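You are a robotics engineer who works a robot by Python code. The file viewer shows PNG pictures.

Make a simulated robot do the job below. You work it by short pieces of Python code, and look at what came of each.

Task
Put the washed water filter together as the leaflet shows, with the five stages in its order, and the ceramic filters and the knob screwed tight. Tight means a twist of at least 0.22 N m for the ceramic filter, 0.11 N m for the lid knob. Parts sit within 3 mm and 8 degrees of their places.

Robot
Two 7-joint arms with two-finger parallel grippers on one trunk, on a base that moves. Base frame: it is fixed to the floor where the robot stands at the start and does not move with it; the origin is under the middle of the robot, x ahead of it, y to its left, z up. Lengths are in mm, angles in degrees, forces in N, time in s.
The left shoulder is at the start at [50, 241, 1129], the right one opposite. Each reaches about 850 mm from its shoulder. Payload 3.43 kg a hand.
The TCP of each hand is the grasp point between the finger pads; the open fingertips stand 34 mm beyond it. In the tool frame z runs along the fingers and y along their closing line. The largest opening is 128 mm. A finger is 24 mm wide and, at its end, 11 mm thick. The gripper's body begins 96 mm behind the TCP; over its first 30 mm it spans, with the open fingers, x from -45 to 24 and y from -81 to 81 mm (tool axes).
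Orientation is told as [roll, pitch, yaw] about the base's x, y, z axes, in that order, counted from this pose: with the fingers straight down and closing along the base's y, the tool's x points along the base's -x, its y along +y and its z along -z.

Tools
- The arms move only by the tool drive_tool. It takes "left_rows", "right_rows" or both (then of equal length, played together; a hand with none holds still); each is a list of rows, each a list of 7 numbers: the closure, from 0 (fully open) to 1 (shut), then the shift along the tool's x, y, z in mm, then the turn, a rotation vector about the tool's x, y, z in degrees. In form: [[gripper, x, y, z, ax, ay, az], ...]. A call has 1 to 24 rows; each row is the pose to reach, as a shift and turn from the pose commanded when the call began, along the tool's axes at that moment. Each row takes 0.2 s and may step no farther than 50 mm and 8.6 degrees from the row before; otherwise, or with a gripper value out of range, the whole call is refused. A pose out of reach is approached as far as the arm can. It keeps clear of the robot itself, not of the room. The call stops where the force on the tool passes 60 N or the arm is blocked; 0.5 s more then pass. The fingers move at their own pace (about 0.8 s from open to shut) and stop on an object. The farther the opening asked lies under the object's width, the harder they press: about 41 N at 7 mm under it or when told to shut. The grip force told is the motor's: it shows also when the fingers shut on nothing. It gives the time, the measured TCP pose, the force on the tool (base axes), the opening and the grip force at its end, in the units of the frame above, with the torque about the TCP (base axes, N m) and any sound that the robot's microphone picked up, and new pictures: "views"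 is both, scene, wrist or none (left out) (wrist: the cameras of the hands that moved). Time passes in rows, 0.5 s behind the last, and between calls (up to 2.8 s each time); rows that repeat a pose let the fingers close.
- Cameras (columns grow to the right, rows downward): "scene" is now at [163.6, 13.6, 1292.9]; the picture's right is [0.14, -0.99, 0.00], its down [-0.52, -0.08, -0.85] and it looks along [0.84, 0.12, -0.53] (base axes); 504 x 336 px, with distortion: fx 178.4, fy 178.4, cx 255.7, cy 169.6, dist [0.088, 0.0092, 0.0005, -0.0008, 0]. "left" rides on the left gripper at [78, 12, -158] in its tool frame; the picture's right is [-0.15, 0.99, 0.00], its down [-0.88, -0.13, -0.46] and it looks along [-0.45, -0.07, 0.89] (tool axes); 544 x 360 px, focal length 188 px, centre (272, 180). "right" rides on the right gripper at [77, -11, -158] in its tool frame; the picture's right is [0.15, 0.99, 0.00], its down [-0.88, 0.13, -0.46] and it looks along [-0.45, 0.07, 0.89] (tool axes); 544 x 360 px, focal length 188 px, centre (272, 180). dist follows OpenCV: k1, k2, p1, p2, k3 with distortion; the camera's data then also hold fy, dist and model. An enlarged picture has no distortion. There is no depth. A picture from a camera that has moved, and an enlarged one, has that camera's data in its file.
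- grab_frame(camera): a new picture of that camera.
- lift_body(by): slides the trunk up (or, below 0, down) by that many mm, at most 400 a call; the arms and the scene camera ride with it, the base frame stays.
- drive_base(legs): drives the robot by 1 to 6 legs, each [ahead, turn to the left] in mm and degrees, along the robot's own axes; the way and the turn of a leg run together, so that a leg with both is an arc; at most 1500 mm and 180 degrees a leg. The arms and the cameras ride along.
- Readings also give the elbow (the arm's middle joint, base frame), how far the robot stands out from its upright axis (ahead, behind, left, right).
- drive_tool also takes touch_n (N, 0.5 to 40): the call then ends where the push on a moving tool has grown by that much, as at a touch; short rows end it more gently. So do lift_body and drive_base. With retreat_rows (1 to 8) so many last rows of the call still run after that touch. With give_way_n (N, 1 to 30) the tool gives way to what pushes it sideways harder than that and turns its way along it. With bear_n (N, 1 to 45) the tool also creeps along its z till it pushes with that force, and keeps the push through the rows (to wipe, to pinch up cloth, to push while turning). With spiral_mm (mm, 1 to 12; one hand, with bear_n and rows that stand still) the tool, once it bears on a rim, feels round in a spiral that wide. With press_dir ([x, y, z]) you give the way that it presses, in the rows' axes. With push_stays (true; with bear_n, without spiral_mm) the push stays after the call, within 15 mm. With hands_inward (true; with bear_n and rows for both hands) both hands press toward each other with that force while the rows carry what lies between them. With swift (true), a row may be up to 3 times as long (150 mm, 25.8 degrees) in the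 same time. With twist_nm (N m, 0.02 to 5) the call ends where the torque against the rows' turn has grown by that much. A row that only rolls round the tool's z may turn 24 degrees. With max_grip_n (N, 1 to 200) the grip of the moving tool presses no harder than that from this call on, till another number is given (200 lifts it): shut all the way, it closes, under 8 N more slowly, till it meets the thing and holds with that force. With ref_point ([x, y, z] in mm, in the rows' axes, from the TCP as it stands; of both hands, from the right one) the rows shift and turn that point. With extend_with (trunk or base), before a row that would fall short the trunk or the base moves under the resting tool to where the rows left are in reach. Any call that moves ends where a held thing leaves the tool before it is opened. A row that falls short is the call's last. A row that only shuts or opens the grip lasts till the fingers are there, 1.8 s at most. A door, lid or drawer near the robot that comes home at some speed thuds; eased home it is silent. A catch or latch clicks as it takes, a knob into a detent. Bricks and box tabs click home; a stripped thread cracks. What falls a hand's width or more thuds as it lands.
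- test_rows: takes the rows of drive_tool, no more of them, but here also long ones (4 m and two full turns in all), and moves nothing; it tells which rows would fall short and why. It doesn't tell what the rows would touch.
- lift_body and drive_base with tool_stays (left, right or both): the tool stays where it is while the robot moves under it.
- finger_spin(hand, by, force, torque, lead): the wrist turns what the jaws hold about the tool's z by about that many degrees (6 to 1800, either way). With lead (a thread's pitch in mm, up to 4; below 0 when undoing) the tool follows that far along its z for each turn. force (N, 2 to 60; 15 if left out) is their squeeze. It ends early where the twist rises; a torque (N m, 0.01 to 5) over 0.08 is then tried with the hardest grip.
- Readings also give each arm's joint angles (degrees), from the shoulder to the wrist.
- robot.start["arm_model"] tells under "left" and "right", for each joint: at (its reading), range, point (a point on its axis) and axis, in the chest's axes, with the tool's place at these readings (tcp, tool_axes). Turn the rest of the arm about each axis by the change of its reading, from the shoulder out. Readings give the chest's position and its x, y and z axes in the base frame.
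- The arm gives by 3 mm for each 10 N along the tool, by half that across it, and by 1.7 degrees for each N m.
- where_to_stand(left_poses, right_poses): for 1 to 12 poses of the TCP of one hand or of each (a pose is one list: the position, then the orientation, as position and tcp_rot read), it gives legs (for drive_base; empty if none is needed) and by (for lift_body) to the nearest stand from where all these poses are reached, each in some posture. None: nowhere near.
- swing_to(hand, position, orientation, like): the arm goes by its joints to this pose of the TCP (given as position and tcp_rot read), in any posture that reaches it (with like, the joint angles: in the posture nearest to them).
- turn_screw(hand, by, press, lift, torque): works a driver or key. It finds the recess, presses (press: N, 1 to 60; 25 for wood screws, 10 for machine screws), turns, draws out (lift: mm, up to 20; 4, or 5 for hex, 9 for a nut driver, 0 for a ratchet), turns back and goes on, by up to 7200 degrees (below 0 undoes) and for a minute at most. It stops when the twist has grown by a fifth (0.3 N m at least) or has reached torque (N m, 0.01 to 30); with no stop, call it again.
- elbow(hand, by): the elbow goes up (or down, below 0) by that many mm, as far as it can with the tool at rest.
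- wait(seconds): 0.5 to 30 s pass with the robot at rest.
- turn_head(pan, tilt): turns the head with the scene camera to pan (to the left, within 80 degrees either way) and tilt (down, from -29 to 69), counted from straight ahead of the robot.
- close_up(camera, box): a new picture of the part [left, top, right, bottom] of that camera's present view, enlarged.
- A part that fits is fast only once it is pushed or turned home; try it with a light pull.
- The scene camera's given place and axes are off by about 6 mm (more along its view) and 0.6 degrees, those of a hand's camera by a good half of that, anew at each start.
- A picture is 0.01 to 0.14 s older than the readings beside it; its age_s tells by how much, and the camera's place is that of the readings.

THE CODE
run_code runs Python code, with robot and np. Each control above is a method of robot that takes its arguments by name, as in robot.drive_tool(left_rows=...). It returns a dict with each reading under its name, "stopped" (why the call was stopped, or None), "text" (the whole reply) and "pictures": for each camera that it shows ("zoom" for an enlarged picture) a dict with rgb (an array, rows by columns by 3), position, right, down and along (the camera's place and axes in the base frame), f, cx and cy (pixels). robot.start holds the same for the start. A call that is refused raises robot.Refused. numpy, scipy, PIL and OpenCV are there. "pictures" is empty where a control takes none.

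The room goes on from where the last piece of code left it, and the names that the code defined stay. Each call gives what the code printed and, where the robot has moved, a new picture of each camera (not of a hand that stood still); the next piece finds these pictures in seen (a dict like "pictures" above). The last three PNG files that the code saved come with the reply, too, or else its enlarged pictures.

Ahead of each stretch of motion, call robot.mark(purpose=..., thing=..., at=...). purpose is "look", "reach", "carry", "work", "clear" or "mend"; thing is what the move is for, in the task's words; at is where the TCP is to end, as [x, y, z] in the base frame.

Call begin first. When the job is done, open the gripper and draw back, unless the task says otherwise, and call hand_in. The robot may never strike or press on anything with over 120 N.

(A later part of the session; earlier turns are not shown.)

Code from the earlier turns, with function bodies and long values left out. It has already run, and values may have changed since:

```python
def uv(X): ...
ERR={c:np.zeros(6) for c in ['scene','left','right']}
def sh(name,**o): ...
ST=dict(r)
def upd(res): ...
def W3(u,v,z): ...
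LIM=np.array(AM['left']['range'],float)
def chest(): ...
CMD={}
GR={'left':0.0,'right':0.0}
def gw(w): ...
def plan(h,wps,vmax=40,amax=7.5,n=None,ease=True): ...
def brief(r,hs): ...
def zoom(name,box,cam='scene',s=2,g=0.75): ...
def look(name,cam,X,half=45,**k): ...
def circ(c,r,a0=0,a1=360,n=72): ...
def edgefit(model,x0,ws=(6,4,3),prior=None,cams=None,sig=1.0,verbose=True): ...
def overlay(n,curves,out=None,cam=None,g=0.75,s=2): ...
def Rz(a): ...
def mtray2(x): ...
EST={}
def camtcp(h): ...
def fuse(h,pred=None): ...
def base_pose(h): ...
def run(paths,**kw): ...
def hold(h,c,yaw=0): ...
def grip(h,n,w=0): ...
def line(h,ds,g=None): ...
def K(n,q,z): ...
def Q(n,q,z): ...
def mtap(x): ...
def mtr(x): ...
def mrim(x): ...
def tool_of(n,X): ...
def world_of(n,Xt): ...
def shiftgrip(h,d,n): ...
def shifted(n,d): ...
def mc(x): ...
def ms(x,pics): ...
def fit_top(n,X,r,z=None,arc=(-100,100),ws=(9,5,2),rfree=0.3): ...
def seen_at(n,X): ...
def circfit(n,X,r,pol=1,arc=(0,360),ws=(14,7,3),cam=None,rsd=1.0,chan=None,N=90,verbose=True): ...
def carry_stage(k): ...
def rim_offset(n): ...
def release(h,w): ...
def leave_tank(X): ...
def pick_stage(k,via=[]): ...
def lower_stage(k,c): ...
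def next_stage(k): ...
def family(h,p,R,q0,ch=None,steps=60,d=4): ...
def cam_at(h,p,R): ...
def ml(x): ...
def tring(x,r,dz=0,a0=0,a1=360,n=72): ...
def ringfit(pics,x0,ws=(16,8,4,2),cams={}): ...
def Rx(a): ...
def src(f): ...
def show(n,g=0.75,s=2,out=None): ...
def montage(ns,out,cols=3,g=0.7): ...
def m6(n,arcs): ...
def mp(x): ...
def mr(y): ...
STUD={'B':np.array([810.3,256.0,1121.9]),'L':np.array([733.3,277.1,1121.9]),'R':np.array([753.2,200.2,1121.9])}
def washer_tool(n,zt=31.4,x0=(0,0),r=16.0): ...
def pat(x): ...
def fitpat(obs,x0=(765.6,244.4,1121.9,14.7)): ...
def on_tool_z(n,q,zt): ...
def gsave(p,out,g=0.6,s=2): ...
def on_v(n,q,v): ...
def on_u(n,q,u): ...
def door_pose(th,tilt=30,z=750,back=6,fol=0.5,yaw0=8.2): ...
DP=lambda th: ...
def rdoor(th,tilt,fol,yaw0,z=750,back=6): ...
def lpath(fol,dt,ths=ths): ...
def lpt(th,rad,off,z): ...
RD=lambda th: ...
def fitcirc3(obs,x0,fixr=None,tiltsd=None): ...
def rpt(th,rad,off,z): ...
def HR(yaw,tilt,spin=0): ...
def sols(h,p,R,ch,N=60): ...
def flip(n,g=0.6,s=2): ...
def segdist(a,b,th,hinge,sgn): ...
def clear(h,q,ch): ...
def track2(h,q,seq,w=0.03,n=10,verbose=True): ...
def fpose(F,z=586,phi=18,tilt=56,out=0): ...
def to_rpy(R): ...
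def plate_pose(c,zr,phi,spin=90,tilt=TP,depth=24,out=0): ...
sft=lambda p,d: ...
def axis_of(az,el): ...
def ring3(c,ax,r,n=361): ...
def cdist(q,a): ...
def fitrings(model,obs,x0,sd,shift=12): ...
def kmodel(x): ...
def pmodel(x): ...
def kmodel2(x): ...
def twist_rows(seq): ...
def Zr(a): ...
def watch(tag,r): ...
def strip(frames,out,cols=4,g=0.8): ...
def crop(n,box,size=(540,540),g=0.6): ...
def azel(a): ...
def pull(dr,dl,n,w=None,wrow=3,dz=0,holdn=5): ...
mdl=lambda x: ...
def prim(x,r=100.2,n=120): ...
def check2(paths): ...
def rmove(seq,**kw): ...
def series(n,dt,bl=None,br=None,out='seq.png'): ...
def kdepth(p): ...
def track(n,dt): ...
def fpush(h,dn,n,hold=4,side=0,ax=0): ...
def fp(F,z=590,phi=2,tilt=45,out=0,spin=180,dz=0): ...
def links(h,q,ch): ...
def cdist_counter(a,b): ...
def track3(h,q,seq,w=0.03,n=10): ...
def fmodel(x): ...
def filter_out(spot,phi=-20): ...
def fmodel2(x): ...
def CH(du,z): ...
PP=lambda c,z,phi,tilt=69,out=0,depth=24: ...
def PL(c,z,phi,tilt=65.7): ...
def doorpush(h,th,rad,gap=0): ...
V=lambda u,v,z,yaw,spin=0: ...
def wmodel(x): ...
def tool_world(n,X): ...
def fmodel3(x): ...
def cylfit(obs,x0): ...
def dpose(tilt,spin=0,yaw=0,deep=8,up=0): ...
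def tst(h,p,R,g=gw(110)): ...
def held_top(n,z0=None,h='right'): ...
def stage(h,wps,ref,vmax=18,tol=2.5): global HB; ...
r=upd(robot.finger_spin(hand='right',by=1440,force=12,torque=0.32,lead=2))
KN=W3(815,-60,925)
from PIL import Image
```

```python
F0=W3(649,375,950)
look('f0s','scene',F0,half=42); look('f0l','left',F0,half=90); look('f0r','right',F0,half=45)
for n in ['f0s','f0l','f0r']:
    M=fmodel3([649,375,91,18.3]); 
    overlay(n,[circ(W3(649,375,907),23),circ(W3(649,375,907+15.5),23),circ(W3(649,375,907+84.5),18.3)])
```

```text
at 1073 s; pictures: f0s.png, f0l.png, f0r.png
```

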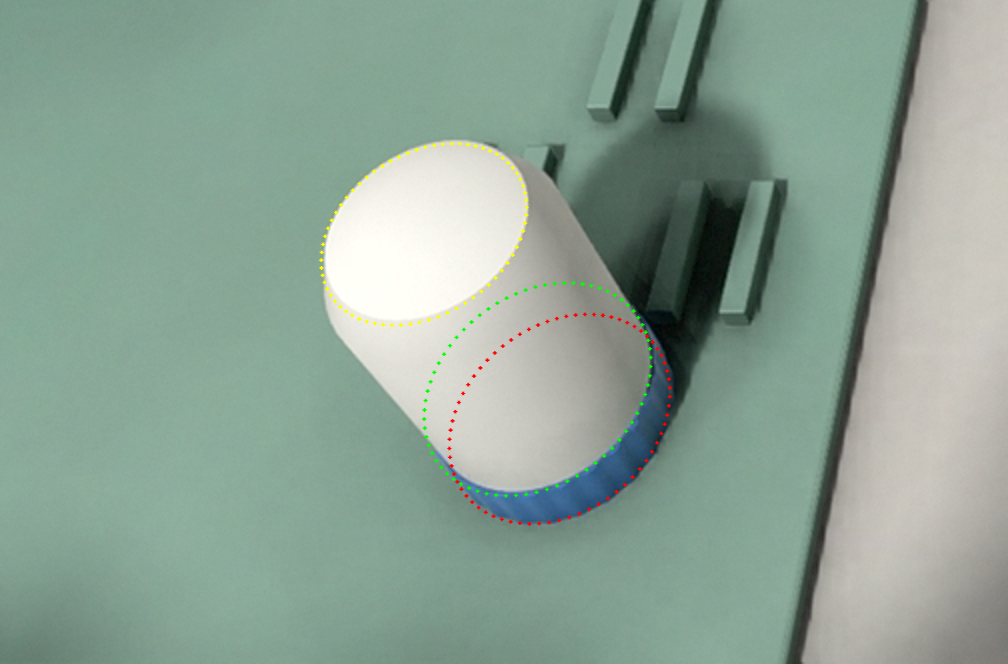

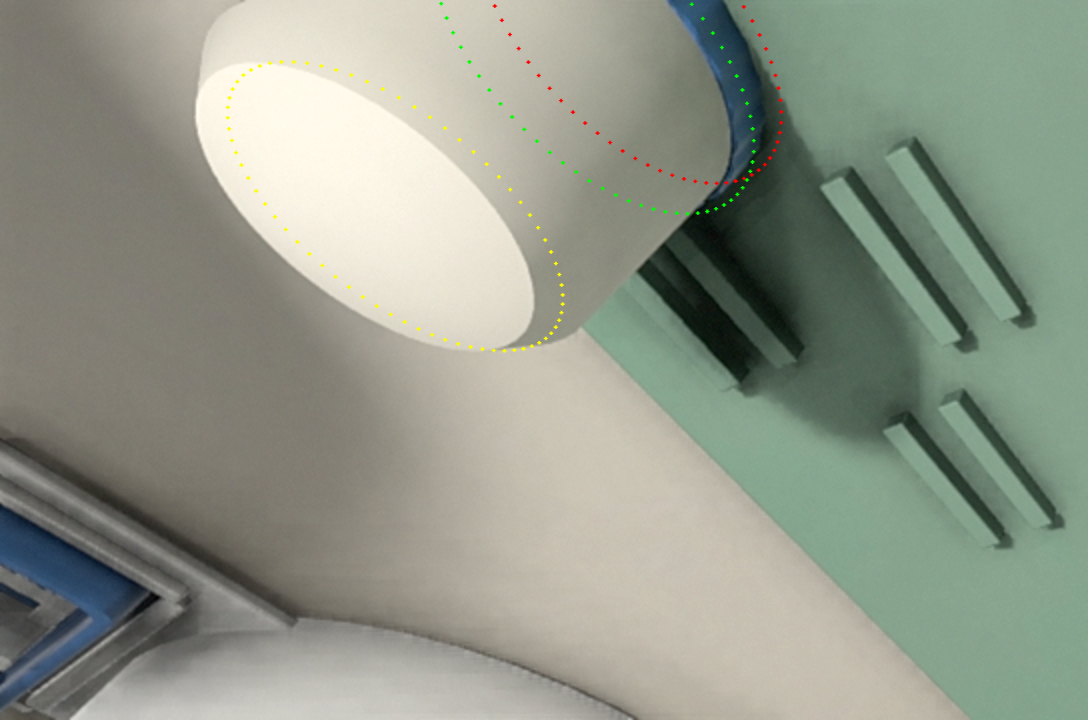

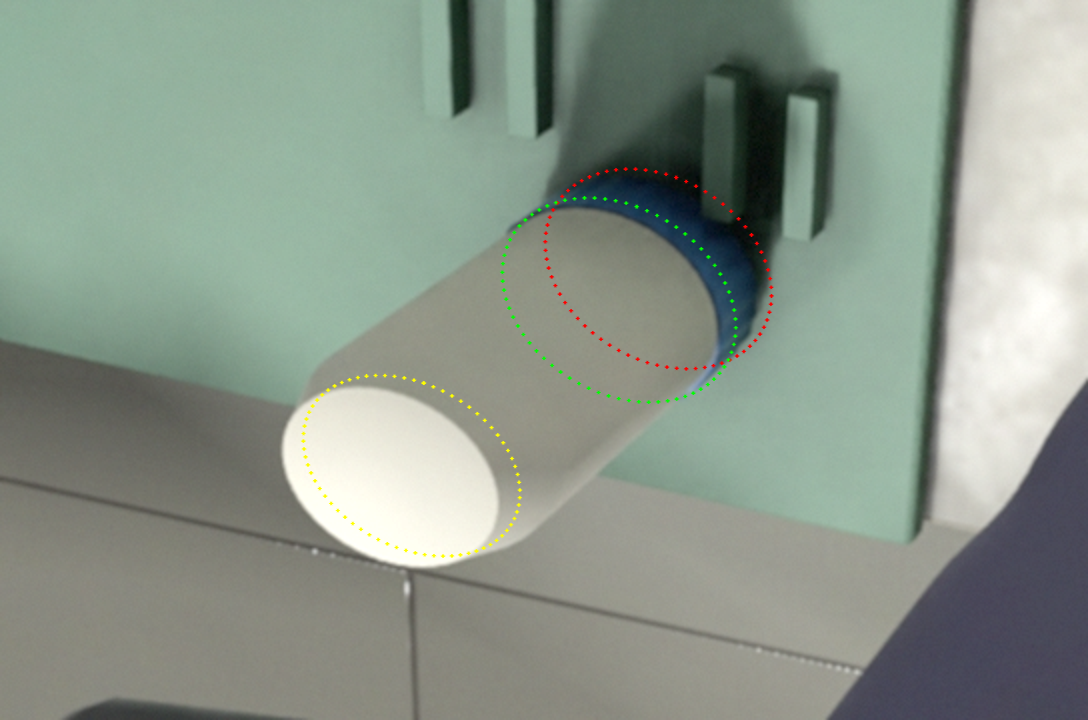

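```python
for n in ['f0s','f0l','f0r']:
    x=edgefit(lambda x:[(n,circ(W3(x[0],x[1],991.5),18.3))],[648,376],ws=(22,10,4))
x=edgefit(lambda x:[(n,circ(W3(x[0],x[1],x[2]),18.3)) for n in ['f0s','f0l','f0r']],[647,376,992],ws=(22,10,4))
ch=chest(); print(ch[0], ST['left_joint angles'])
SL=np.array([733.3,277.1,1121.9]); SR=np.array([753.2,200.1,1121.9]); print(uv(SL),uv(SR))
pl,Rl=base_pose('left')
for spin,yaw in [(0,-10),(0,-40),(0,20),(0,-70),(0,50)]:
    print(spin,yaw)
    R=HR(yaw,0,spin)
    track3('left',ST['left_joint angles'],[(pl,Rl,ch),(W3(648,376,1060),R,ch),(W3(648,376,981),R,ch),(W3(700,376,1222),R,ch),(np.array([733.3,277.1,1222]),R,ch),(np.array([733.3,277.1,1182]),R,ch)])
print(LIM)
```

```text
fit [649.81 374.85] med res 0.26
fit [647.65 370.79] med res 0.02
fit [645.59 378.76] med res 0.01
fit [647.8  373.47 994.65] med res 0.87
[ 275.   231.4 1216. ] [105.8, 78.1, -87.6, 120.3, 86.2, -78.6, 33.1]
[ 765.3  169.7 1121.9] [ 774.    90.6 1121.9]
0 -10
   [ 648.  376. 1060.] err 0.0 marg 17 jump 3 door,wall [ 294 1027] counter [361. 246. 117.] el [ 550.  660. 1286.] wr [ 648.  376. 1296.] [110.0, 50.0, -95.0, 126.0, 106.0, -91.0, 65.0]
   [648. 376. 981.] err 0.0 marg 15 jump 1 door,wall [ 301 1028] counter [309. 167.  38.] el [ 558.  661. 1253.] wr [ 648.  376. 1217.] [101.0, 50.0, -102.0, 129.0, 93.0, -83.0, 66.0]
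   [ 700.  376. 1222.] err 0.0 marg 11 jump 5 door,wall [304 986] counter [333. 192.  62.] el [ 543.  618. 1374.] wr [ 700.  376. 1458.] [130.0, 40.0, -97.0, 99.0, 123.0, -104.0, 50.0]
   [ 765.  170. 1222.] err 0.0 marg 12 jump 6 door,wall [308 785] counter [474. 408. 279.] el [ 611.  418. 1387.] wr [ 765.  170. 1458.] [124.0, 1.0, -96.0, 61.0, 122.0, -102.0, 51.0]
   [ 765.  170. 1182.] err 0.0 marg 14 jump 1 door,wall [308 786] counter [462. 368. 239.] el [ 622.  430. 1370.] wr [ 765.  170. 1418.] [120.0, 3.0, -96.0, 68.0, 120.0, -97.0, 54.0]
0 -40
   [ 648.  376. 1060.] err 0.0 marg 18 jump 4 door,wall [ 294 1027] counter [359. 246. 117.] el [ 551.  660. 1284.] wr [ 648.  376. 1296.] [109.0, 50.0, -94.0, 126.0, 106.0, -91.0, 35.0]
   [648. 376. 981.] err 0.0 marg 15 jump 2 door,wall [ 301 1028] counter [309. 167.  38.] el [ 558.  661. 1253.] wr [ 648.  376. 1217.] [101.0, 50.0, -102.0, 129.0, 93.0, -83.0, 36.0]
   [ 700.  376. 1222.] err 0.0 marg 11 jump 5 door,wall [304 986] counter [333. 192.  62.] el [ 543.  618. 1374.] wr [ 700.  376. 1458.] [130.0, 40.0, -97.0, 99.0, 123.0, -104.0, 20.0]
   [ 765.  170. 1222.] err 0.0 marg 12 jump 6 door,wall [308 785] counter [474. 408. 279.] el [ 611.  418. 1387.] wr [ 765.  170. 1458.] [124.0, 1.0, -96.0, 61.0, 122.0, -102.0, 21.0]
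   [ 765.  170. 1182.] err 0.0 marg 14 jump 1 door,wall [308 786] counter [462. 368. 239.] el [ 622.  430. 1370.] wr [ 765.  170. 1418.] [120.0, 3.0, -96.0, 68.0, 120.0, -97.0, 24.0]
0 20
   [ 648.  376. 1060.] err 0.0 marg 17 jump 7 door,wall [ 295 1027] counter [361. 246. 117.] el [ 550.  660. 1289.] wr [ 648.  376. 1296.] [110.0, 50.0, -96.0, 126.0, 106.0, -90.0, 95.0]
   [648. 376. 981.] err 0.0 marg 15 jump 2 door,wall [ 301 1027] counter [309. 167.  38.] el [ 558.  661. 1253.] wr [ 648.  376. 1217.] [101.0, 50.0, -102.0, 129.0, 93.0, -83.0, 96.0]
   [ 700.  376. 1222.] err 0.0 marg 11 jump 5 door,wall [304 985] counter [333. 192.  62.] el [ 542.  618. 1375.] wr [ 700.  376. 1458.] [130.0, 40.0, -97.0, 99.0, 123.0, -104.0, 80.0]
   [ 765.  170. 1222.] err 0.0 marg 12 jump 6 door,wall [308 785] counter [474. 408. 279.] el [ 611.  418. 1388.] wr [ 765.  170. 1458.] [124.0, 1.0, -96.0, 61.0, 123.0, -102.0, 81.0]
   [ 765.  170. 1182.] err 0.0 marg 14 jump 1 door,wall [308 786] counter [463. 368. 239.] el [ 621.  430. 1371.] wr [ 765.  170. 1418.] [120.0, 3.0, -96.0, 68.0, 120.0, -97.0, 84.0]
0 -70
   [ 648.  376. 1060.] err 0.0 marg 18 jump 4 door,wall [ 294 1027] counter [357. 246. 117.] el [ 552.  660. 1281.] wr [ 648.  376. 1296.] [108.0, 50.0, -93.0, 126.0, 106.0, -92.0, 5.0]
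   [648. 376. 981.] err 0.0 marg 15 jump 2 door,wall [ 301 1028] counter [309. 167.  38.] el [ 558.  661. 1252.] wr [ 648.  376. 1217.] [101.0, 50.0, -102.0, 129.0, 93.0, -83.0, 6.0]
   [ 700.  376. 1222.] err 0.0 marg 11 jump 5 door,wall [303 985] counter [333. 192.  62.] el [ 543.  618. 1374.] wr [ 700.  376. 1458.] [130.0, 40.0, -97.0, 99.0, 123.0, -104.0, -10.0]
   [ 765.  170. 1222.] err 0.0 marg 12 jump 6 door,wall [308 785] counter [474. 408. 279.] el [ 611.  418. 1387.] wr [ 765.  170. 1458.] [124.0, 1.0, -96.0, 61.0, 122.0, -102.0, -9.0]
   [ 765.  170. 1182.] err 0.0 marg 14 jump 1 door,wall [308 786] counter [462. 368. 239.] el [ 622.  429. 1370.] wr [ 765.  170. 1418.] [120.0, 3.0, -96.0, 68.0, 120.0, -97.0, -6.0]
0 50
   [ 648.  376. 1060.] err 0.0 marg 17 jump 11 door,wall [ 295 1027] counter [361. 246. 117.] el [ 548.  660. 1293.] wr [ 648.  376. 1296.] [112.0, 50.0, -97.0, 126.0, 107.0, -90.0, 124.0]
   [648. 376. 981.] err 0.0 marg 15 jump 2 door,wall [ 301 1027] counter [309. 167.  38.] el [ 558.  661. 1254.] wr [ 648.  376. 1217.] [102.0, 50.0, -103.0, 129.0, 94.0, -83.0, 126.0]
   [ 700.  376. 1222.] err 0.0 marg 12 jump 5 door,wall [304 985] counter [333. 192.  62.] el [ 541.  618. 1378.] wr [ 700.  376. 1458.] [131.0, 40.0, -98.0, 99.0, 124.0, -103.0, 110.0]
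   [ 765.  170. 1222.] err 0.0 marg 13 jump 6 door,wall [308 785] counter [477. 408. 279.] el [ 609.  418. 1390.] wr [ 765.  170. 1458.] [124.0, 0.0, -97.0, 61.0, 123.0, -101.0, 111.0]
   [ 765.  170. 1182.] err 0.0 marg 14 jump 1 door,wall [308 786] counter [466. 368. 239.] el [ 620.  429. 1374.] wr [ 765.  170. 1418.] [121.0, 3.0, -97.0, 68.0, 121.0, -97.0, 114.0]
[[ -66.  170.]
 [ -23.  147.]
 [-147.  147.]
 [   2.  144.]
 [-164.  164.]
 [-115.  115.]
 [-172.  172.]]
at 1073 s; pictures: none, as the robot has not moved
```

```python
K0=W3(815,-60,925)
look('k1','scene',K0,half=20); look('k2','right',K0,half=24)
```

```text
at 1073 s; pictures: k1.png, k2.png
```

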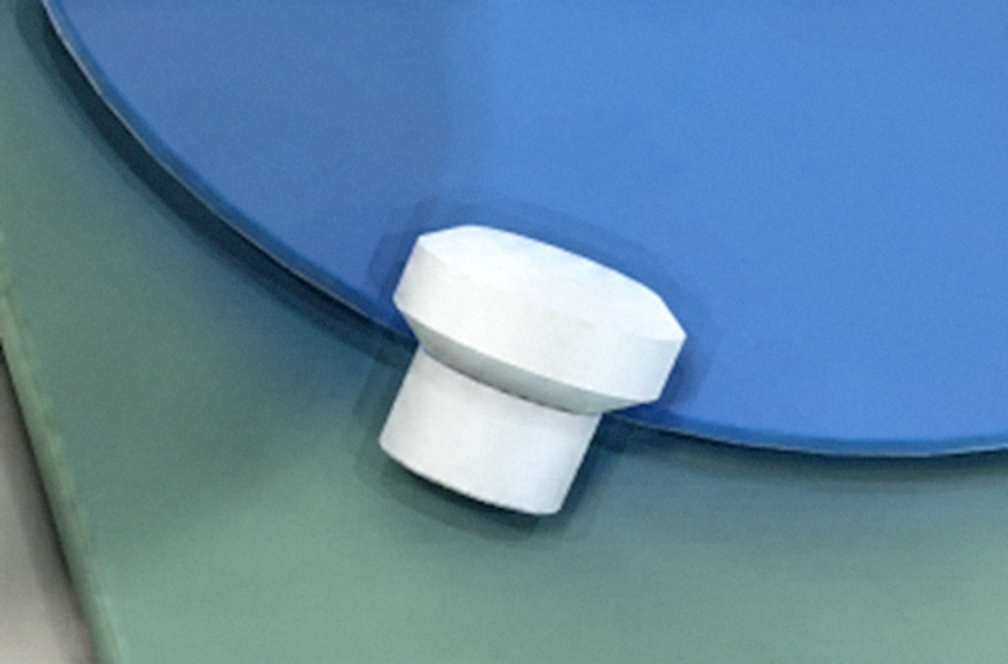

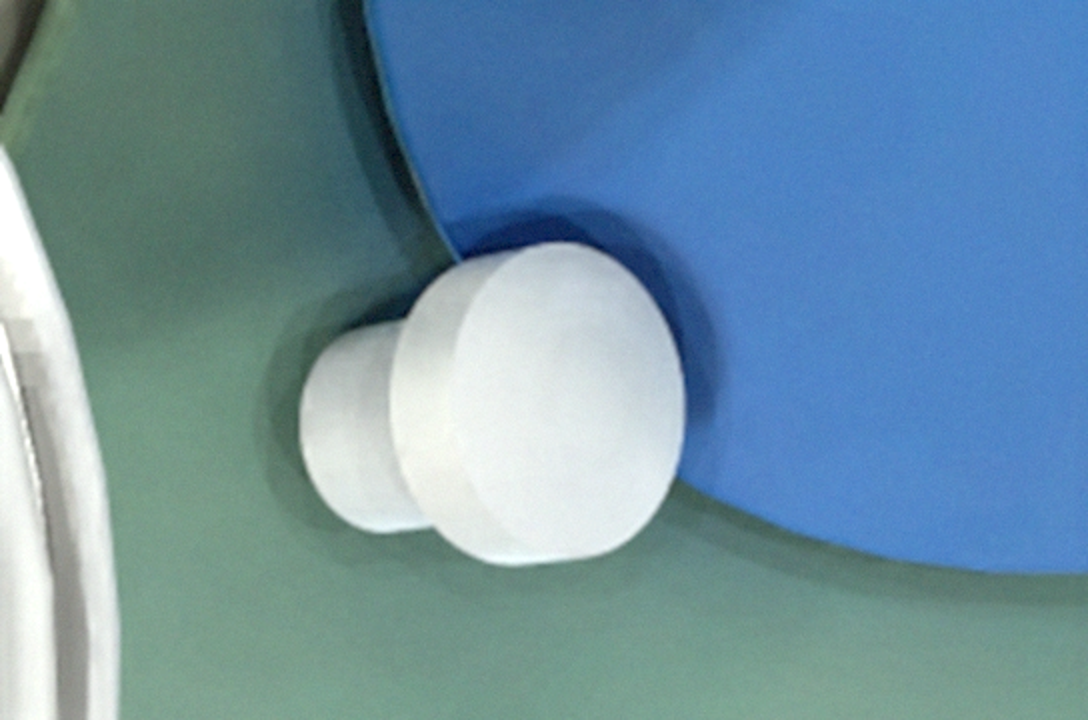

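```python
obs=[('k1','A',[(395,300),(420,322),(470,352),(550,385),(620,400),(658,398)]),
('k1','B',[(418,238),(450,262),(520,297),(600,327),(660,340),(685,335)]),
('k1','J',[(422,345),(470,375),(540,403),(600,412)]),
('k1','C',[(380,442),(420,472),(480,498),(540,514),(558,510)]),
('k2','A',[(465,262),(420,300),(393,370),(392,420),(410,490),(450,543),(510,565)]),
('k2','B',[(555,241),(500,265),(465,320),(455,380),(470,470),(515,535),(580,557),(650,520),(683,430),(675,340),(630,270)]),
('k2','C',[(385,322),(340,338),(305,390),(302,440),(325,500),(380,531)])]
Xk=sh('knob',k1=(530,345),k2=(520,408))
for az,el in [(-35,55),(-20,50),(-50,60)]:
    KX=fitrings(kmodel2,obs,[*uv(Xk),az,el,8.2,4.3,17.7,10.9],[10,10,10,40,40,.5,.5,.5,.3])
M=kmodel2(KX)
for n in ['k1','k2']: overlay(n,[M[k][::6] for k in 'ABJC'])
print('lowest',M['C'][:,2].min())
```

```text
knob [810.4  57.5 928.6] uv [810.3 -58.7 928.6] [1.0, 1.0]
[810.5 -55.7 929.7 -29.   54.2   8.2   3.9  17.4  11. ] {'k1': [24.0, 8.0], 'k2': [-0.0, 3.0]} rms 0.62
[810.5 -55.7 929.7 -29.   54.2   8.2   3.9  17.4  11. ] {'k1': [24.0, 8.0], 'k2': [-0.0, 3.0]} rms 0.62
[810.5 -55.7 929.7 -29.   54.2   8.2   3.9  17.4  11. ] {'k1': [24.0, 8.0], 'k2': [-0.0, 3.0]} rms 0.62
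lowest 909.1909307293454
at 1073 s; pictures: k1.png, k2.png
```

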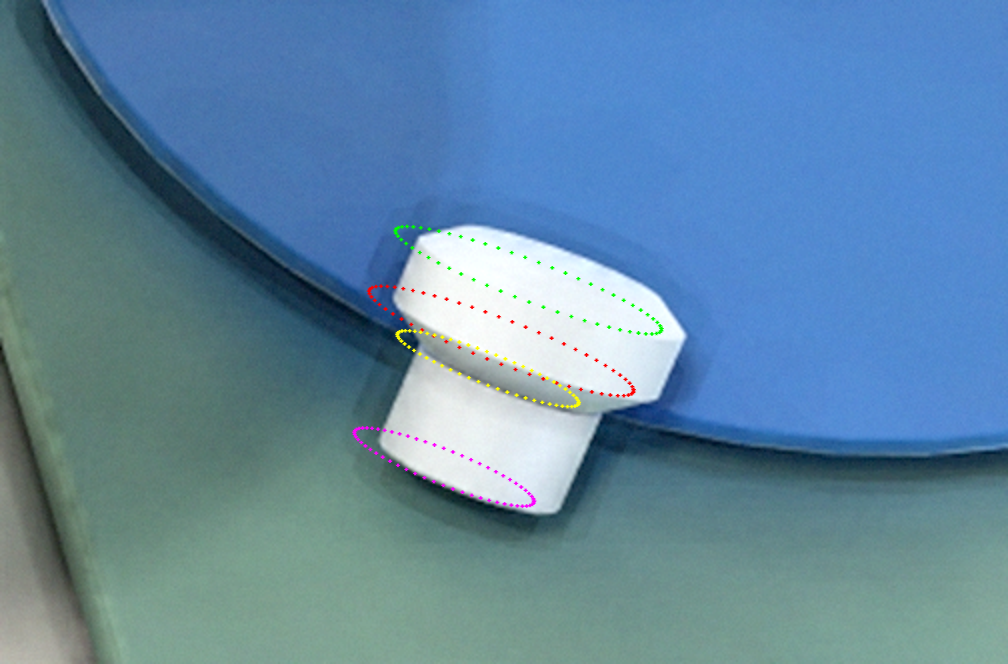

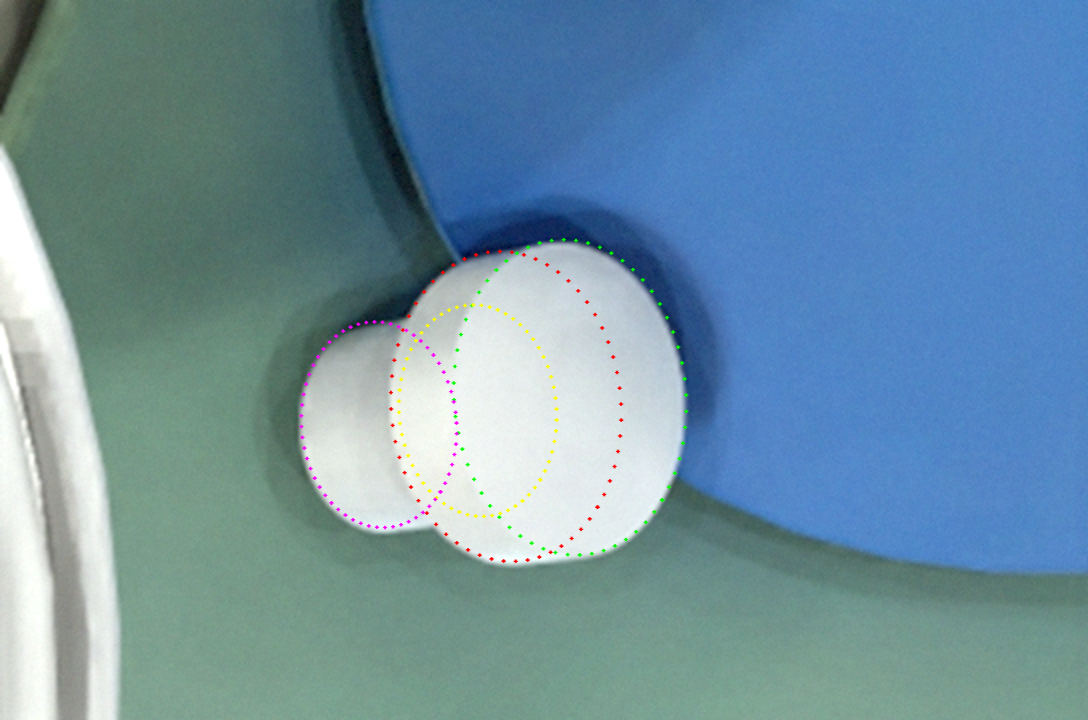

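```python
pr,Rr=base_pose('right'); q0=ST['right_joint angles']
KH=W3(*KX[:3])+axis_of(KX[3],KX[4])*4.1
for t0 in (0,-10,-18):
  for yaw2,spot in ((-29,(745,-105)),(0,(745,-105))):
    print(t0,yaw2)
    R0=HR(-29,t0,180); R1=HR(yaw2,t0+35.8,180)
    g=KH-R0[:,2]*(34.4-8); s=W3(*spot,908+21.6)-R1[:,2]*(34.4-8)
    track3('right',q0,[(pr,Rr,ch),(pr+[0,0,65],Rr,ch),(W3(830,-20,1235),HR(-10,0,180),ch),(g-R0[:,2]*50,R0,ch),(g,R0,ch),(g+[0,0,30],R0,ch),(s+[0,0,20],R1,ch),(s,R1,ch)])
```

```text
0 -29
   [ 839.  139. 1249.] err 0.0 marg 9 jump 4 door,wall [339 296] counter [445. 377. 247.] el [ 616.  -39. 1389.] wr [ 838.  139. 1485.] [125.0, 2.0, -105.0, 43.0, -57.0, 106.0, 36.0]
   [ 830.  -20. 1235.] err 0.0 marg 9 jump 4 door,wall [339 194] counter [482. 421. 292.] el [ 585. -174. 1390.] wr [ 830.  -20. 1471.] [129.0, 27.0, -111.0, 65.0, -58.0, 104.0, 45.0]
   [ 813.  -57. 1010.] err 0.0 marg 14 jump 5 door,wall [333 114] counter [338. 196.  66.] el [ 587. -253. 1274.] wr [ 813.  -57. 1246.] [106.0, 45.0, -107.0, 91.0, -79.0, 84.0, 74.0]
   [813. -57. 960.] err 0.0 marg 31 jump 1 door,wall [306 111] counter [288. 146.  16.] el [ 591. -256. 1236.] wr [ 813.  -57. 1196.] [96.0, 46.0, -103.0, 91.0, -86.0, 82.0, 75.0]
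   [813. -57. 990.] err 0.0 marg 30 jump 0 door,wall [308 111] counter [290. 149.  19.] el [ 589. -256. 1248.] wr [ 813.  -57. 1226.] [99.0, 46.0, -101.0, 91.0, -84.0, 85.0, 75.0]
   [732. -98. 971.] err 0.0 marg 7 jump 6 door,wall [276  54] counter [254. 140.  34.] el [ 525. -313. 1218.] wr [ 611.  -31. 1162.] [93.0, 62.0, -106.0, 137.0, -133.0, 91.0, 109.0]
   [732. -98. 951.] err 0.0 marg 7 jump 1 door,wall [260  54] counter [234. 120.  14.] el [ 525. -312. 1203.] wr [ 611.  -31. 1142.] [87.0, 62.0, -105.0, 136.0, -138.0, 90.0, 109.0]
0 0
   [ 839.  139. 1249.] err 0.0 marg 9 jump 4 door,wall [339 296] counter [445. 377. 247.] el [ 616.  -39. 1389.] wr [ 838.  139. 1485.] [125.0, 2.0, -105.0, 43.0, -57.0, 106.0, 36.0]
   [ 830.  -20. 1235.] err 0.0 marg 9 jump 4 door,wall [339 194] counter [482. 421. 292.] el [ 585. -174. 1390.] wr [ 830.  -20. 1471.] [129.0, 27.0, -111.0, 65.0, -58.0, 104.0, 45.0]
   [ 813.  -57. 1010.] err 0.0 marg 14 jump 5 door,wall [333 114] counter [338. 196.  66.] el [ 587. -253. 1274.] wr [ 813.  -57. 1246.] [106.0, 45.0, -107.0, 91.0, -79.0, 84.0, 74.0]
   [813. -57. 960.] err 0.0 marg 31 jump 1 door,wall [306 111] counter [288. 146.  16.] el [ 591. -256. 1236.] wr [ 813.  -57. 1196.] [96.0, 46.0, -103.0, 91.0, -86.0, 82.0, 75.0]
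   [813. -57. 990.] err 0.0 marg 30 jump 0 door,wall [308 111] counter [290. 149.  19.] el [ 589. -256. 1248.] wr [ 813.  -57. 1226.] [99.0, 46.0, -101.0, 91.0, -84.0, 85.0, 75.0]
   [ 730. -105.  971.] err 0.0 marg 4 jump 6 door,wall [256  14] counter [254. 140.  34.] el [ 428. -353. 1205.] wr [ 592. -105. 1162.] [82.0, 81.0, -95.0, 140.0, -134.0, 67.0, 70.0]
   [ 730. -105.  951.] err 0.0 marg 4 jump 2 door,wall [239  14] counter [234. 120.  14.] el [ 427. -352. 1189.] wr [ 592. -105. 1142.] [65.0, 81.0, -83.0, 139.0, -139.0, 66.0, 70.0]
-10 -29
   [ 839.  139. 1249.] err 0.0 marg 9 jump 4 door,wall [339 296] counter [445. 377. 247.] el [ 616.  -39. 1389.] wr [ 838.  139. 1485.] [125.0, 2.0, -105.0, 43.0, -57.0, 106.0, 36.0]
   [ 830.  -20. 1235.] err 0.0 marg 9 jump 4 door,wall [339 194] counter [482. 421. 292.] el [ 585. -174. 1390.] wr [ 830.  -20. 1471.] [129.0, 27.0, -111.0, 65.0, -58.0, 104.0, 45.0]
   [ 824.  -63. 1008.] err 0.0 marg 13 jump 3 door,wall [334 132] counter [333. 193.  65.] el [ 602. -236. 1269.] wr [ 860.  -83. 1241.] [104.0, 41.0, -108.0, 77.0, -69.0, 88.0, 63.0]
   [817. -59. 959.] err 0.0 marg 27 jump 1 door,wall [308 126] counter [284. 144.  16.] el [ 603. -241. 1235.] wr [ 852.  -79. 1192.] [96.0, 42.0, -104.0, 79.0, -75.0, 85.0, 65.0]
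   [817. -59. 989.] err 0.0 marg 26 jump 0 door,wall [309 125] counter [286. 147.  19.] el [ 601. -242. 1248.] wr [ 852.  -79. 1222.] [99.0, 42.0, -103.0, 79.0, -73.0, 89.0, 65.0]
   [735. -99. 973.] err 0.0 marg 13 jump 6 door,wall [287  49] counter [278. 150.  34.] el [ 516. -318. 1227.] wr [ 645.  -50. 1186.] [96.0, 64.0, -103.0, 131.0, -119.0, 86.0, 100.0]
   [735. -99. 953.] err 0.0 marg 13 jump 1 door,wall [271  49] counter [258. 130.  14.] el [ 517. -318. 1212.] wr [ 645.  -50. 1166.] [90.0, 64.0, -101.0, 131.0, -123.0, 86.0, 100.0]
-10 0
   [ 839.  139. 1249.] err 0.0 marg 9 jump 4 door,wall [339 296] counter [445. 377. 247.] el [ 616.  -39. 1389.] wr [ 838.  139. 1485.] [125.0, 2.0, -105.0, 43.0, -57.0, 106.0, 36.0]
   [ 830.  -20. 1235.] err 0.0 marg 9 jump 4 door,wall [339 194] counter [482. 421. 292.] el [ 585. -174. 1390.] wr [ 830.  -20. 1471.] [129.0, 27.0, -111.0, 65.0, -58.0, 104.0, 45.0]
   [ 824.  -63. 1008.] err 0.0 marg 13 jump 3 door,wall [334 132] counter [333. 193.  65.] el [ 602. -236. 1269.] wr [ 860.  -83. 1241.] [104.0, 41.0, -108.0, 77.0, -69.0, 88.0, 63.0]
   [817. -59. 959.] err 0.0 marg 27 jump 1 door,wall [308 126] counter [284. 144.  16.] el [ 603. -241. 1235.] wr [ 852.  -79. 1192.] [96.0, 42.0, -104.0, 79.0, -75.0, 85.0, 65.0]
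   [817. -59. 989.] err 0.0 marg 26 jump 0 door,wall [309 125] counter [286. 147.  19.] el [ 601. -242. 1248.] wr [ 852.  -79. 1222.] [99.0, 42.0, -103.0, 79.0, -73.0, 89.0, 65.0]
   [ 734. -105.  973.] err 0.0 marg 11 jump 7 door,wall [272  21] counter [278. 150.  34.] el [ 454. -346. 1212.] wr [ 631. -105. 1186.] [89.0, 77.0, -96.0, 133.0, -117.0, 72.0, 62.0]
   [ 734. -105.  953.] err 0.0 marg 11 jump 2 door,wall [253  21] counter [258. 130.  14.] el [ 453. -346. 1194.] wr [ 631. -105. 1166.] [76.0, 76.0, -86.0, 133.0, -122.0, 72.0, 62.0]
-18 -29
   [ 839.  139. 1249.] err 0.0 marg 9 jump 4 door,wall [339 296] counter [445. 377. 247.] el [ 616.  -39. 1389.] wr [ 838.  139. 1485.] [125.0, 2.0, -105.0, 43.0, -57.0, 106.0, 36.0]
   [ 830.  -20. 1235.] err 0.0 marg 9 jump 4 door,wall [339 194] counter [482. 421. 292.] el [ 585. -174. 1390.] wr [ 830.  -20. 1471.] [129.0, 27.0, -111.0, 65.0, -58.0, 104.0, 45.0]
   [ 833.  -68. 1006.] err 0.0 marg 13 jump 3 door,wall [334 153] counter [322. 188.  64.] el [ 619. -214. 1260.] wr [ 897. -104. 1230.] [101.0, 36.0, -109.0, 63.0, -62.0, 94.0, 54.0]
   [820. -61. 958.] err 0.0 marg 21 jump 1 door,wall [307 143] counter [275. 140.  17.] el [ 616. -224. 1232.] wr [ 884.  -96. 1183.] [95.0, 38.0, -105.0, 68.0, -67.0, 90.0, 57.0]
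   [820. -61. 988.] err 0.0 marg 22 jump 0 door,wall [309 142] counter [278. 143.  20.] el [ 614. -225. 1245.] wr [ 884.  -96. 1213.] [98.0, 38.0, -104.0, 68.0, -66.0, 93.0, 58.0]
   [ 738. -101.  975.] err 0.0 marg 19 jump 7 door,wall [294  48] counter [292. 157.  33.] el [ 515. -318. 1232.] wr [ 675.  -66. 1200.] [98.0, 64.0, -102.0, 125.0, -108.0, 84.0, 92.0]
   [ 738. -101.  955.] err 0.0 marg 19 jump 1 door,wall [278  48] counter [272. 137.  13.] el [ 516. -318. 1217.] wr [ 675.  -66. 1180.] [92.0, 64.0, -100.0, 125.0, -112.0, 84.0, 93.0]
-18 0
   [ 839.  139. 1249.] err 0.0 marg 9 jump 4 door,wall [339 296] counter [445. 377. 247.] el [ 616.  -39. 1389.] wr [ 838.  139. 1485.] [125.0, 2.0, -105.0, 43.0, -57.0, 106.0, 36.0]
   [ 830.  -20. 1235.] err 0.0 marg 9 jump 4 door,wall [339 194] counter [482. 421. 292.] el [ 585. -174. 1390.] wr [ 830.  -20. 1471.] [129.0, 27.0, -111.0, 65.0, -58.0, 104.0, 45.0]
   [ 833.  -68. 1006.] err 0.0 marg 13 jump 3 door,wall [334 153] counter [322. 188.  64.] el [ 619. -214. 1260.] wr [ 897. -104. 1230.] [101.0, 36.0, -109.0, 63.0, -62.0, 94.0, 54.0]
   [820. -61. 958.] err 0.0 marg 21 jump 1 door,wall [307 143] counter [275. 140.  17.] el [ 616. -224. 1232.] wr [ 884.  -96. 1183.] [95.0, 38.0, -105.0, 68.0, -67.0, 90.0, 57.0]
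   [820. -61. 988.] err 0.0 marg 22 jump 0 door,wall [309 142] counter [278. 143.  20.] el [ 614. -225. 1245.] wr [ 884.  -96. 1213.] [98.0, 38.0, -104.0, 68.0, -66.0, 93.0, 58.0]
   [ 737. -105.  975.] err 0.0 marg 18 jump 7 door,wall [283  29] counter [292. 157.  33.] el [ 476. -338. 1220.] wr [ 665. -105. 1200.] [94.0, 72.0, -97.0, 126.0, -106.0, 76.0, 57.0]
   [ 737. -105.  955.] err 0.0 marg 18 jump 2 door,wall [264  29] counter [272. 137.  13.] el [ 476. -338. 1202.] wr [ 665. -105. 1180.] [83.0, 72.0, -90.0, 126.0, -110.0, 76.0, 57.0]
at 1073 s; pictures: none, as the robot has not moved
```

```python
RK0=HR(-29,-10,180); gK=KH-RK0[:,2]*(34.4-7)
RV=HR(-10,0,0)
pr,Rr=base_pose('right')
PRr=plan('right',[(pr+[0,0,30],Rr,None),(pr+[0,-3,62],Rr,None),(W3(838,60,1250),HR(0,0,180),gw(60)),(W3(835,-45,1190),HR(-15,-4,180),gw(52)),(gK-RK0[:,2]*42,RK0,gw(48))],vmax=36)
PL=plan('left',[(W3(690,430,1090),HR(-10,12,0),None),(W3(648,374,1042),RV,gw(64))],n=len(PRr))
print(len(PRr),len(PL))
if check2({'right':PRr,'left':PL}):
    robot.mark(purpose='reach',thing='lid knob (right hand); ceramic filter (left hand)',at=(gK-RK0[:,2]*42).round().tolist())
    r=run({'right':PRr,'left':PL})
    look('k3','right',KH,half=45); look('f1l','left',W3(648,374,992),half=70); look('f1s','scene',W3(648,374,1000),half=70)
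```

```text
17 17
every row is in reach
right pos [824.1, 53.0, 1000.9] uv [ 823.2  -65.1 1000.9] rot [0.2, -9.4, 159.3] F [0.3, -0.5, -0.8] T [-0.01, -0.01, -0.03] w 50.4 gf 0.2 q [ 107.   40. -114.   78.  -66.   85.   62.]
left pos [586.5, 463.4, 1042.8] uv [ 646.6  375.  1042.8] rot [-0.3, 0.2, -1.8] F [0.4, 0.1, 0.0] T [0.03, 0.04, 0.04] w 64.6 gf 0.1 q [103.  51. -92. 127. 102. -92.  66.]
t 1077.0 stopped: None ["left joints allow a turn about the tool's z of: [240.0, -110.0]", "right joints allow a turn about the tool's z of: [120.0, -230.0]", 'stops so far: 2, the hardest at 61 N']
right est [ 823.9   54.3 1001.6] uv [ 823.3  -63.8 1001.6] read-est [ 0.2 -1.3 -0.7] cam-est [ 0.2 -0.4  0.8]
left est [ 587.5  462.7 1042.6] uv [ 647.5  374.1 1042.6] read-est [-1.   0.7  0.2] cam-est [ 0.1 -0.5  0.7]
at 1077 s; pictures: scene, right, left, k3.png, f1l.png, f1s.png
```

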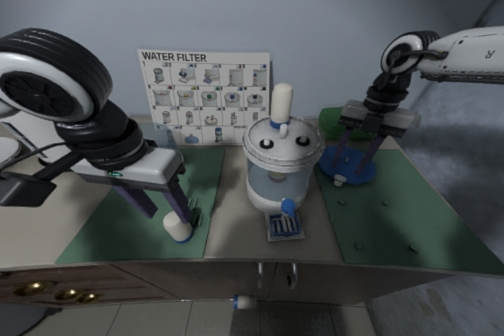

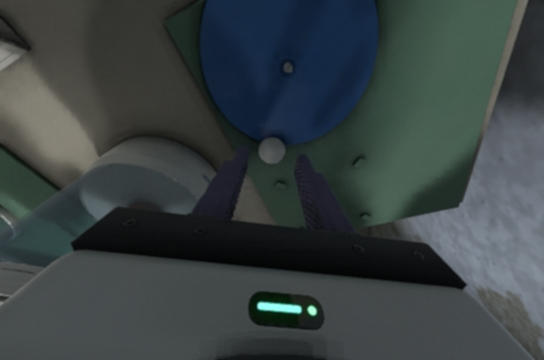

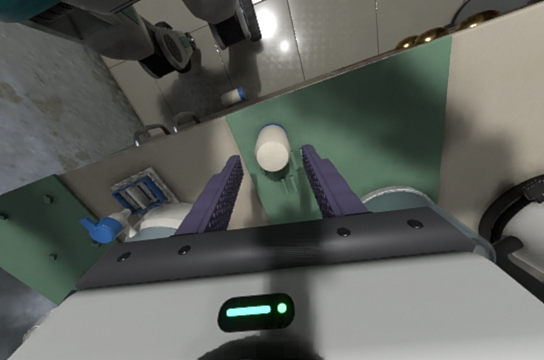

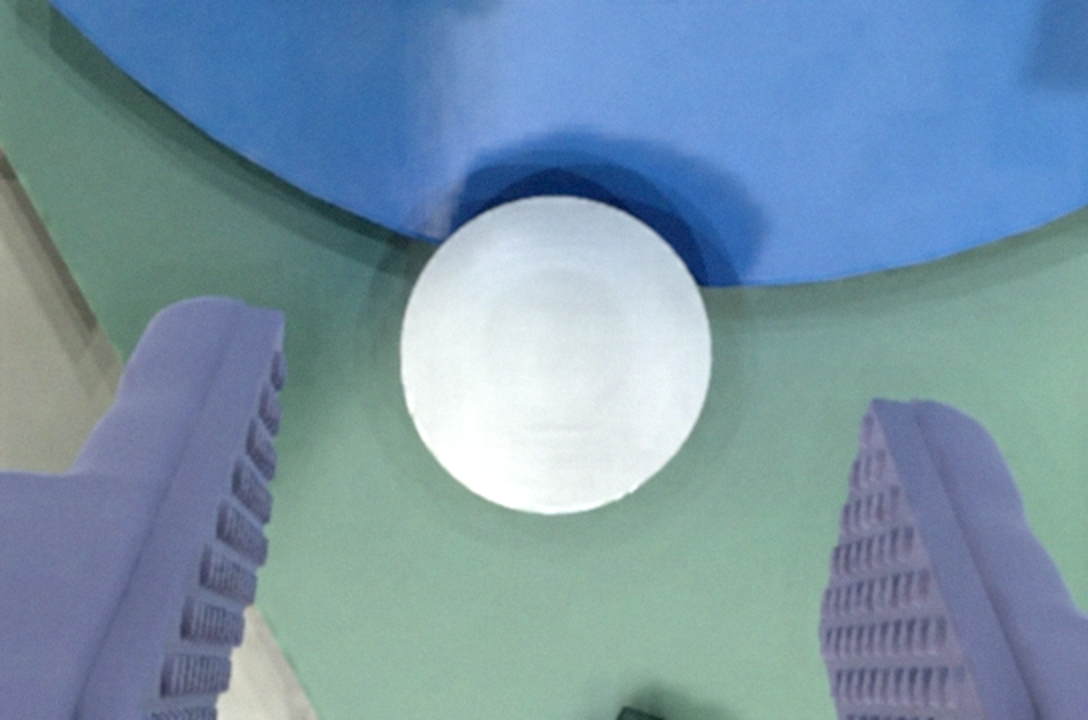

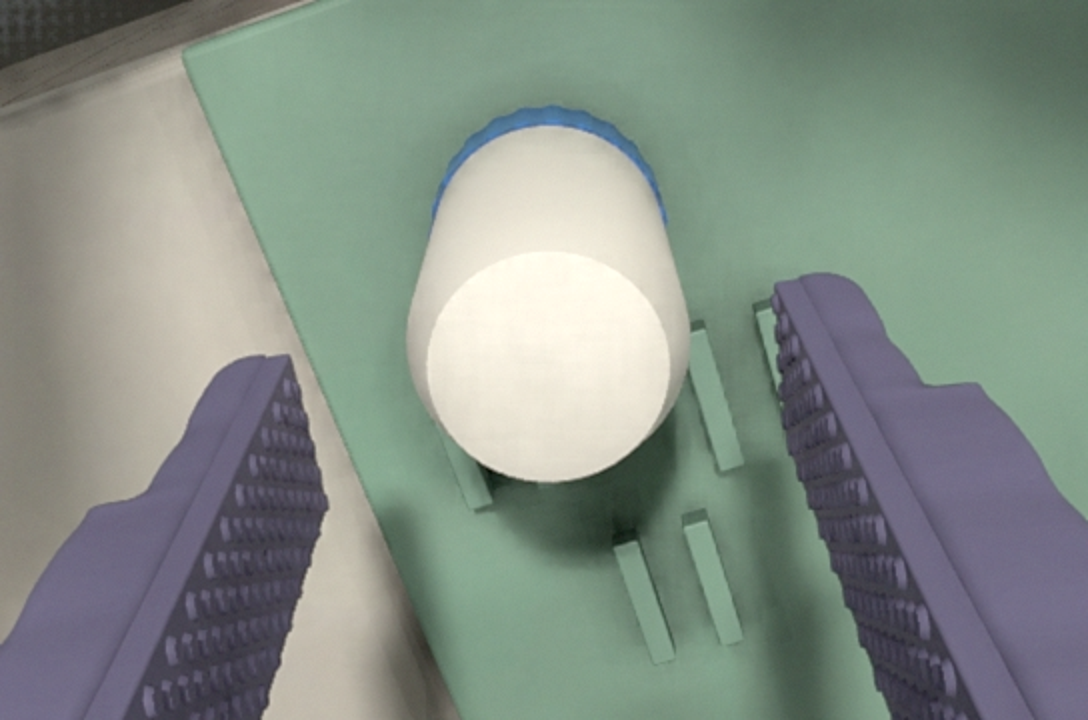

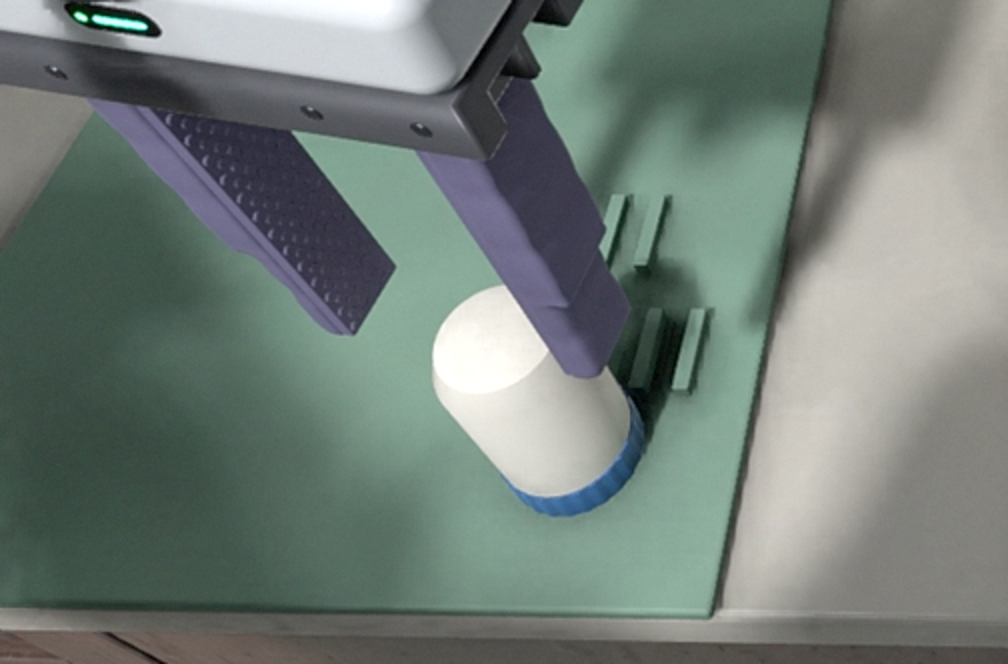

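```python
ax=axis_of(KX[3],KX[4])
xk=edgefit(lambda x:[('k3',ring3(np.array(x[:3]),ax,16.0,73))],W3(*KX[:3])+ax*8.2,ws=(20,8,3)); print('B ring',uv(xk),'prior',uv(W3(*KX[:3])+ax*8.2))
KH2=seen_at('k3',xk)-ax*4.1; print('head',uv(KH2),'tool',tool_of('k3',xk-ax*4.1).round(1))
xf=edgefit(lambda x:[('f1l',circ(x,18.3))],W3(648,374,992),ws=(14,7,3)); print(uv(xf),uv(seen_at('f1l',xf)),tool_of('f1l',xf).round(1))
xf2=edgefit(lambda x:[('f1l',circ([x[0],x[1],992.5],x[2]))],[*W3(648,374,992)[:2],18.3],ws=(14,7,3)); print(uv([*xf2[:2],992.5]))
xf3=edgefit(lambda x:[('f1l',circ([x[0],x[1],923],22.3,120,230))],W3(648,374,992)[:2],ws=(7,3)); print(uv([*xf3[:2],923]))
overlay('f1l',[circ(xf,18.3),circ(xf-[0,0,69],22.3),circ(xf-[0,0,84.5],23)])
```

```text
fit [816.64  57.64 940.02] med res 0.5
B ring [816.5 -59.4 940. ] prior [814.7 -58.  936.4]
head [814.1 -57.7 935.9] tool [ 0.3 -1.  66.6]
fit [589.59 462.49 993.15] med res 0.05
[649.5 373.7 993.1] [649.4 374.2 992.5] [-1.9  0.5 50.1]
fit [589.82 462.44  18.36] med res 0.04
[649.8 373.6 992.5]
fit [589.46 462.5 ] med res 0.06
[649.4 373.7 923. ]
at 1077 s; pictures: f1l.png
```

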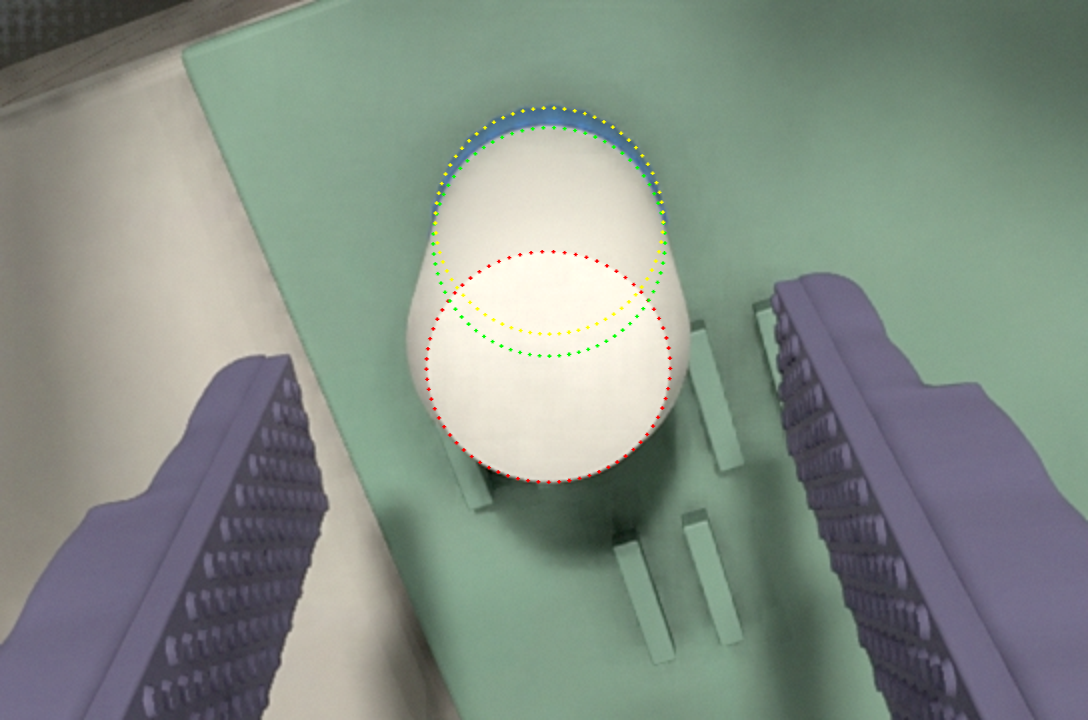

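```python
KH3=W3(813.2,-57.3,934); gK=KH3-RK0[:,2]*(34.4-7)
gF=W3(649.4,374.2,982)
robot.mark(purpose='reach',thing='lid knob (right hand); ceramic filter (left hand)',at=gK.round().tolist())
PRr=plan('right',[(gK,RK0,gw(46))],n=6); PL=plan('left',[(gF+[0,0,35],RV,None),(gF,RV,gw(58))],n=6)
r=run({'right':PRr,'left':PL})
GR['right']=gw(18); GR['left']=gw(30)
r=upd(robot.drive_tool(right_rows=[[GR['right'],0,0,0,0,0,0]],left_rows=[[GR['left'],0,0,0,0,0,0]],max_grip_n=12)); brief(r,['left','right'])
HBL=[222,133,322,199]
zoom('h2',HBL,'left',g=1.0); refL=held_top('h2',[0,0,-10.5]); print(refL)
look('k4','right',KH3,half=55); look('k5','scene',KH3,half=25)
```

```text
right pos [819.3, 56.3, 962.3] uv [819.  -61.1 962.3] rot [0.1, -10.1, 159.3] F [-0.2, -0.1, 0.1] T [-0.01, -0.01, 0.01] w 47.6 gf 0.1 q [ 103.   40. -115.   79.  -68.   80.   62.]
left pos [589.8, 464.4, 981.5] uv [650.  375.5 981.5] rot [-0.3, 0.2, -1.8] F [0.6, 0.5, -0.8] T [0.01, 0.02, -0.02] w 58.7 gf 0.1 q [ 96.  51. -96. 128.  92. -86.  66.]
t 1078.7 stopped: None ["left joints allow a turn about the tool's z of: [230.0, -100.0]", "right joints allow a turn about the tool's z of: [120.0, -230.0]", 'stops so far: 2, the hardest at 61 N']
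right est [818.2  57.3 962. ] uv [818. -60. 962.] read-est [ 1.1 -1.   0.3] cam-est [0.  0.3 1.1]
left est [589.6 464.1 981.8] uv [649.8 375.3 981.8] read-est [ 0.2  0.3 -0.3] cam-est [ 0.2  1.2 -0. ]
left pos [589.9, 464.3, 981.7] uv [650.1 375.4 981.7] rot [-0.2, 0.2, -1.8] F [0.2, -0.9, 0.7] T [0.01, 0.01, 0.0] w 43.1 gf 9.9 q [ 96.  51. -96. 128.  92. -86.  66.]
right pos [819.4, 56.2, 962.3] uv [819.  -61.2 962.3] rot [0.1, -10.1, 159.3] F [-0.1, 0.6, 0.2] T [0.0, 0.0, 0.01] w 30.9 gf 10.9 q [ 103.   40. -115.   79.  -68.   80.   62.]
t 1080.5 stopped: None ["left joints allow a turn about the tool's z of: [230.0, -100.0]", "right joints allow a turn about the tool's z of: [120.0, -230.0]", 'stops so far: 2, the hardest at 61 N']
[  0.61  -0.09 -10.61]
at 1081 s; pictures: scene, right, left, h2.png, k4.png, k5.png
```

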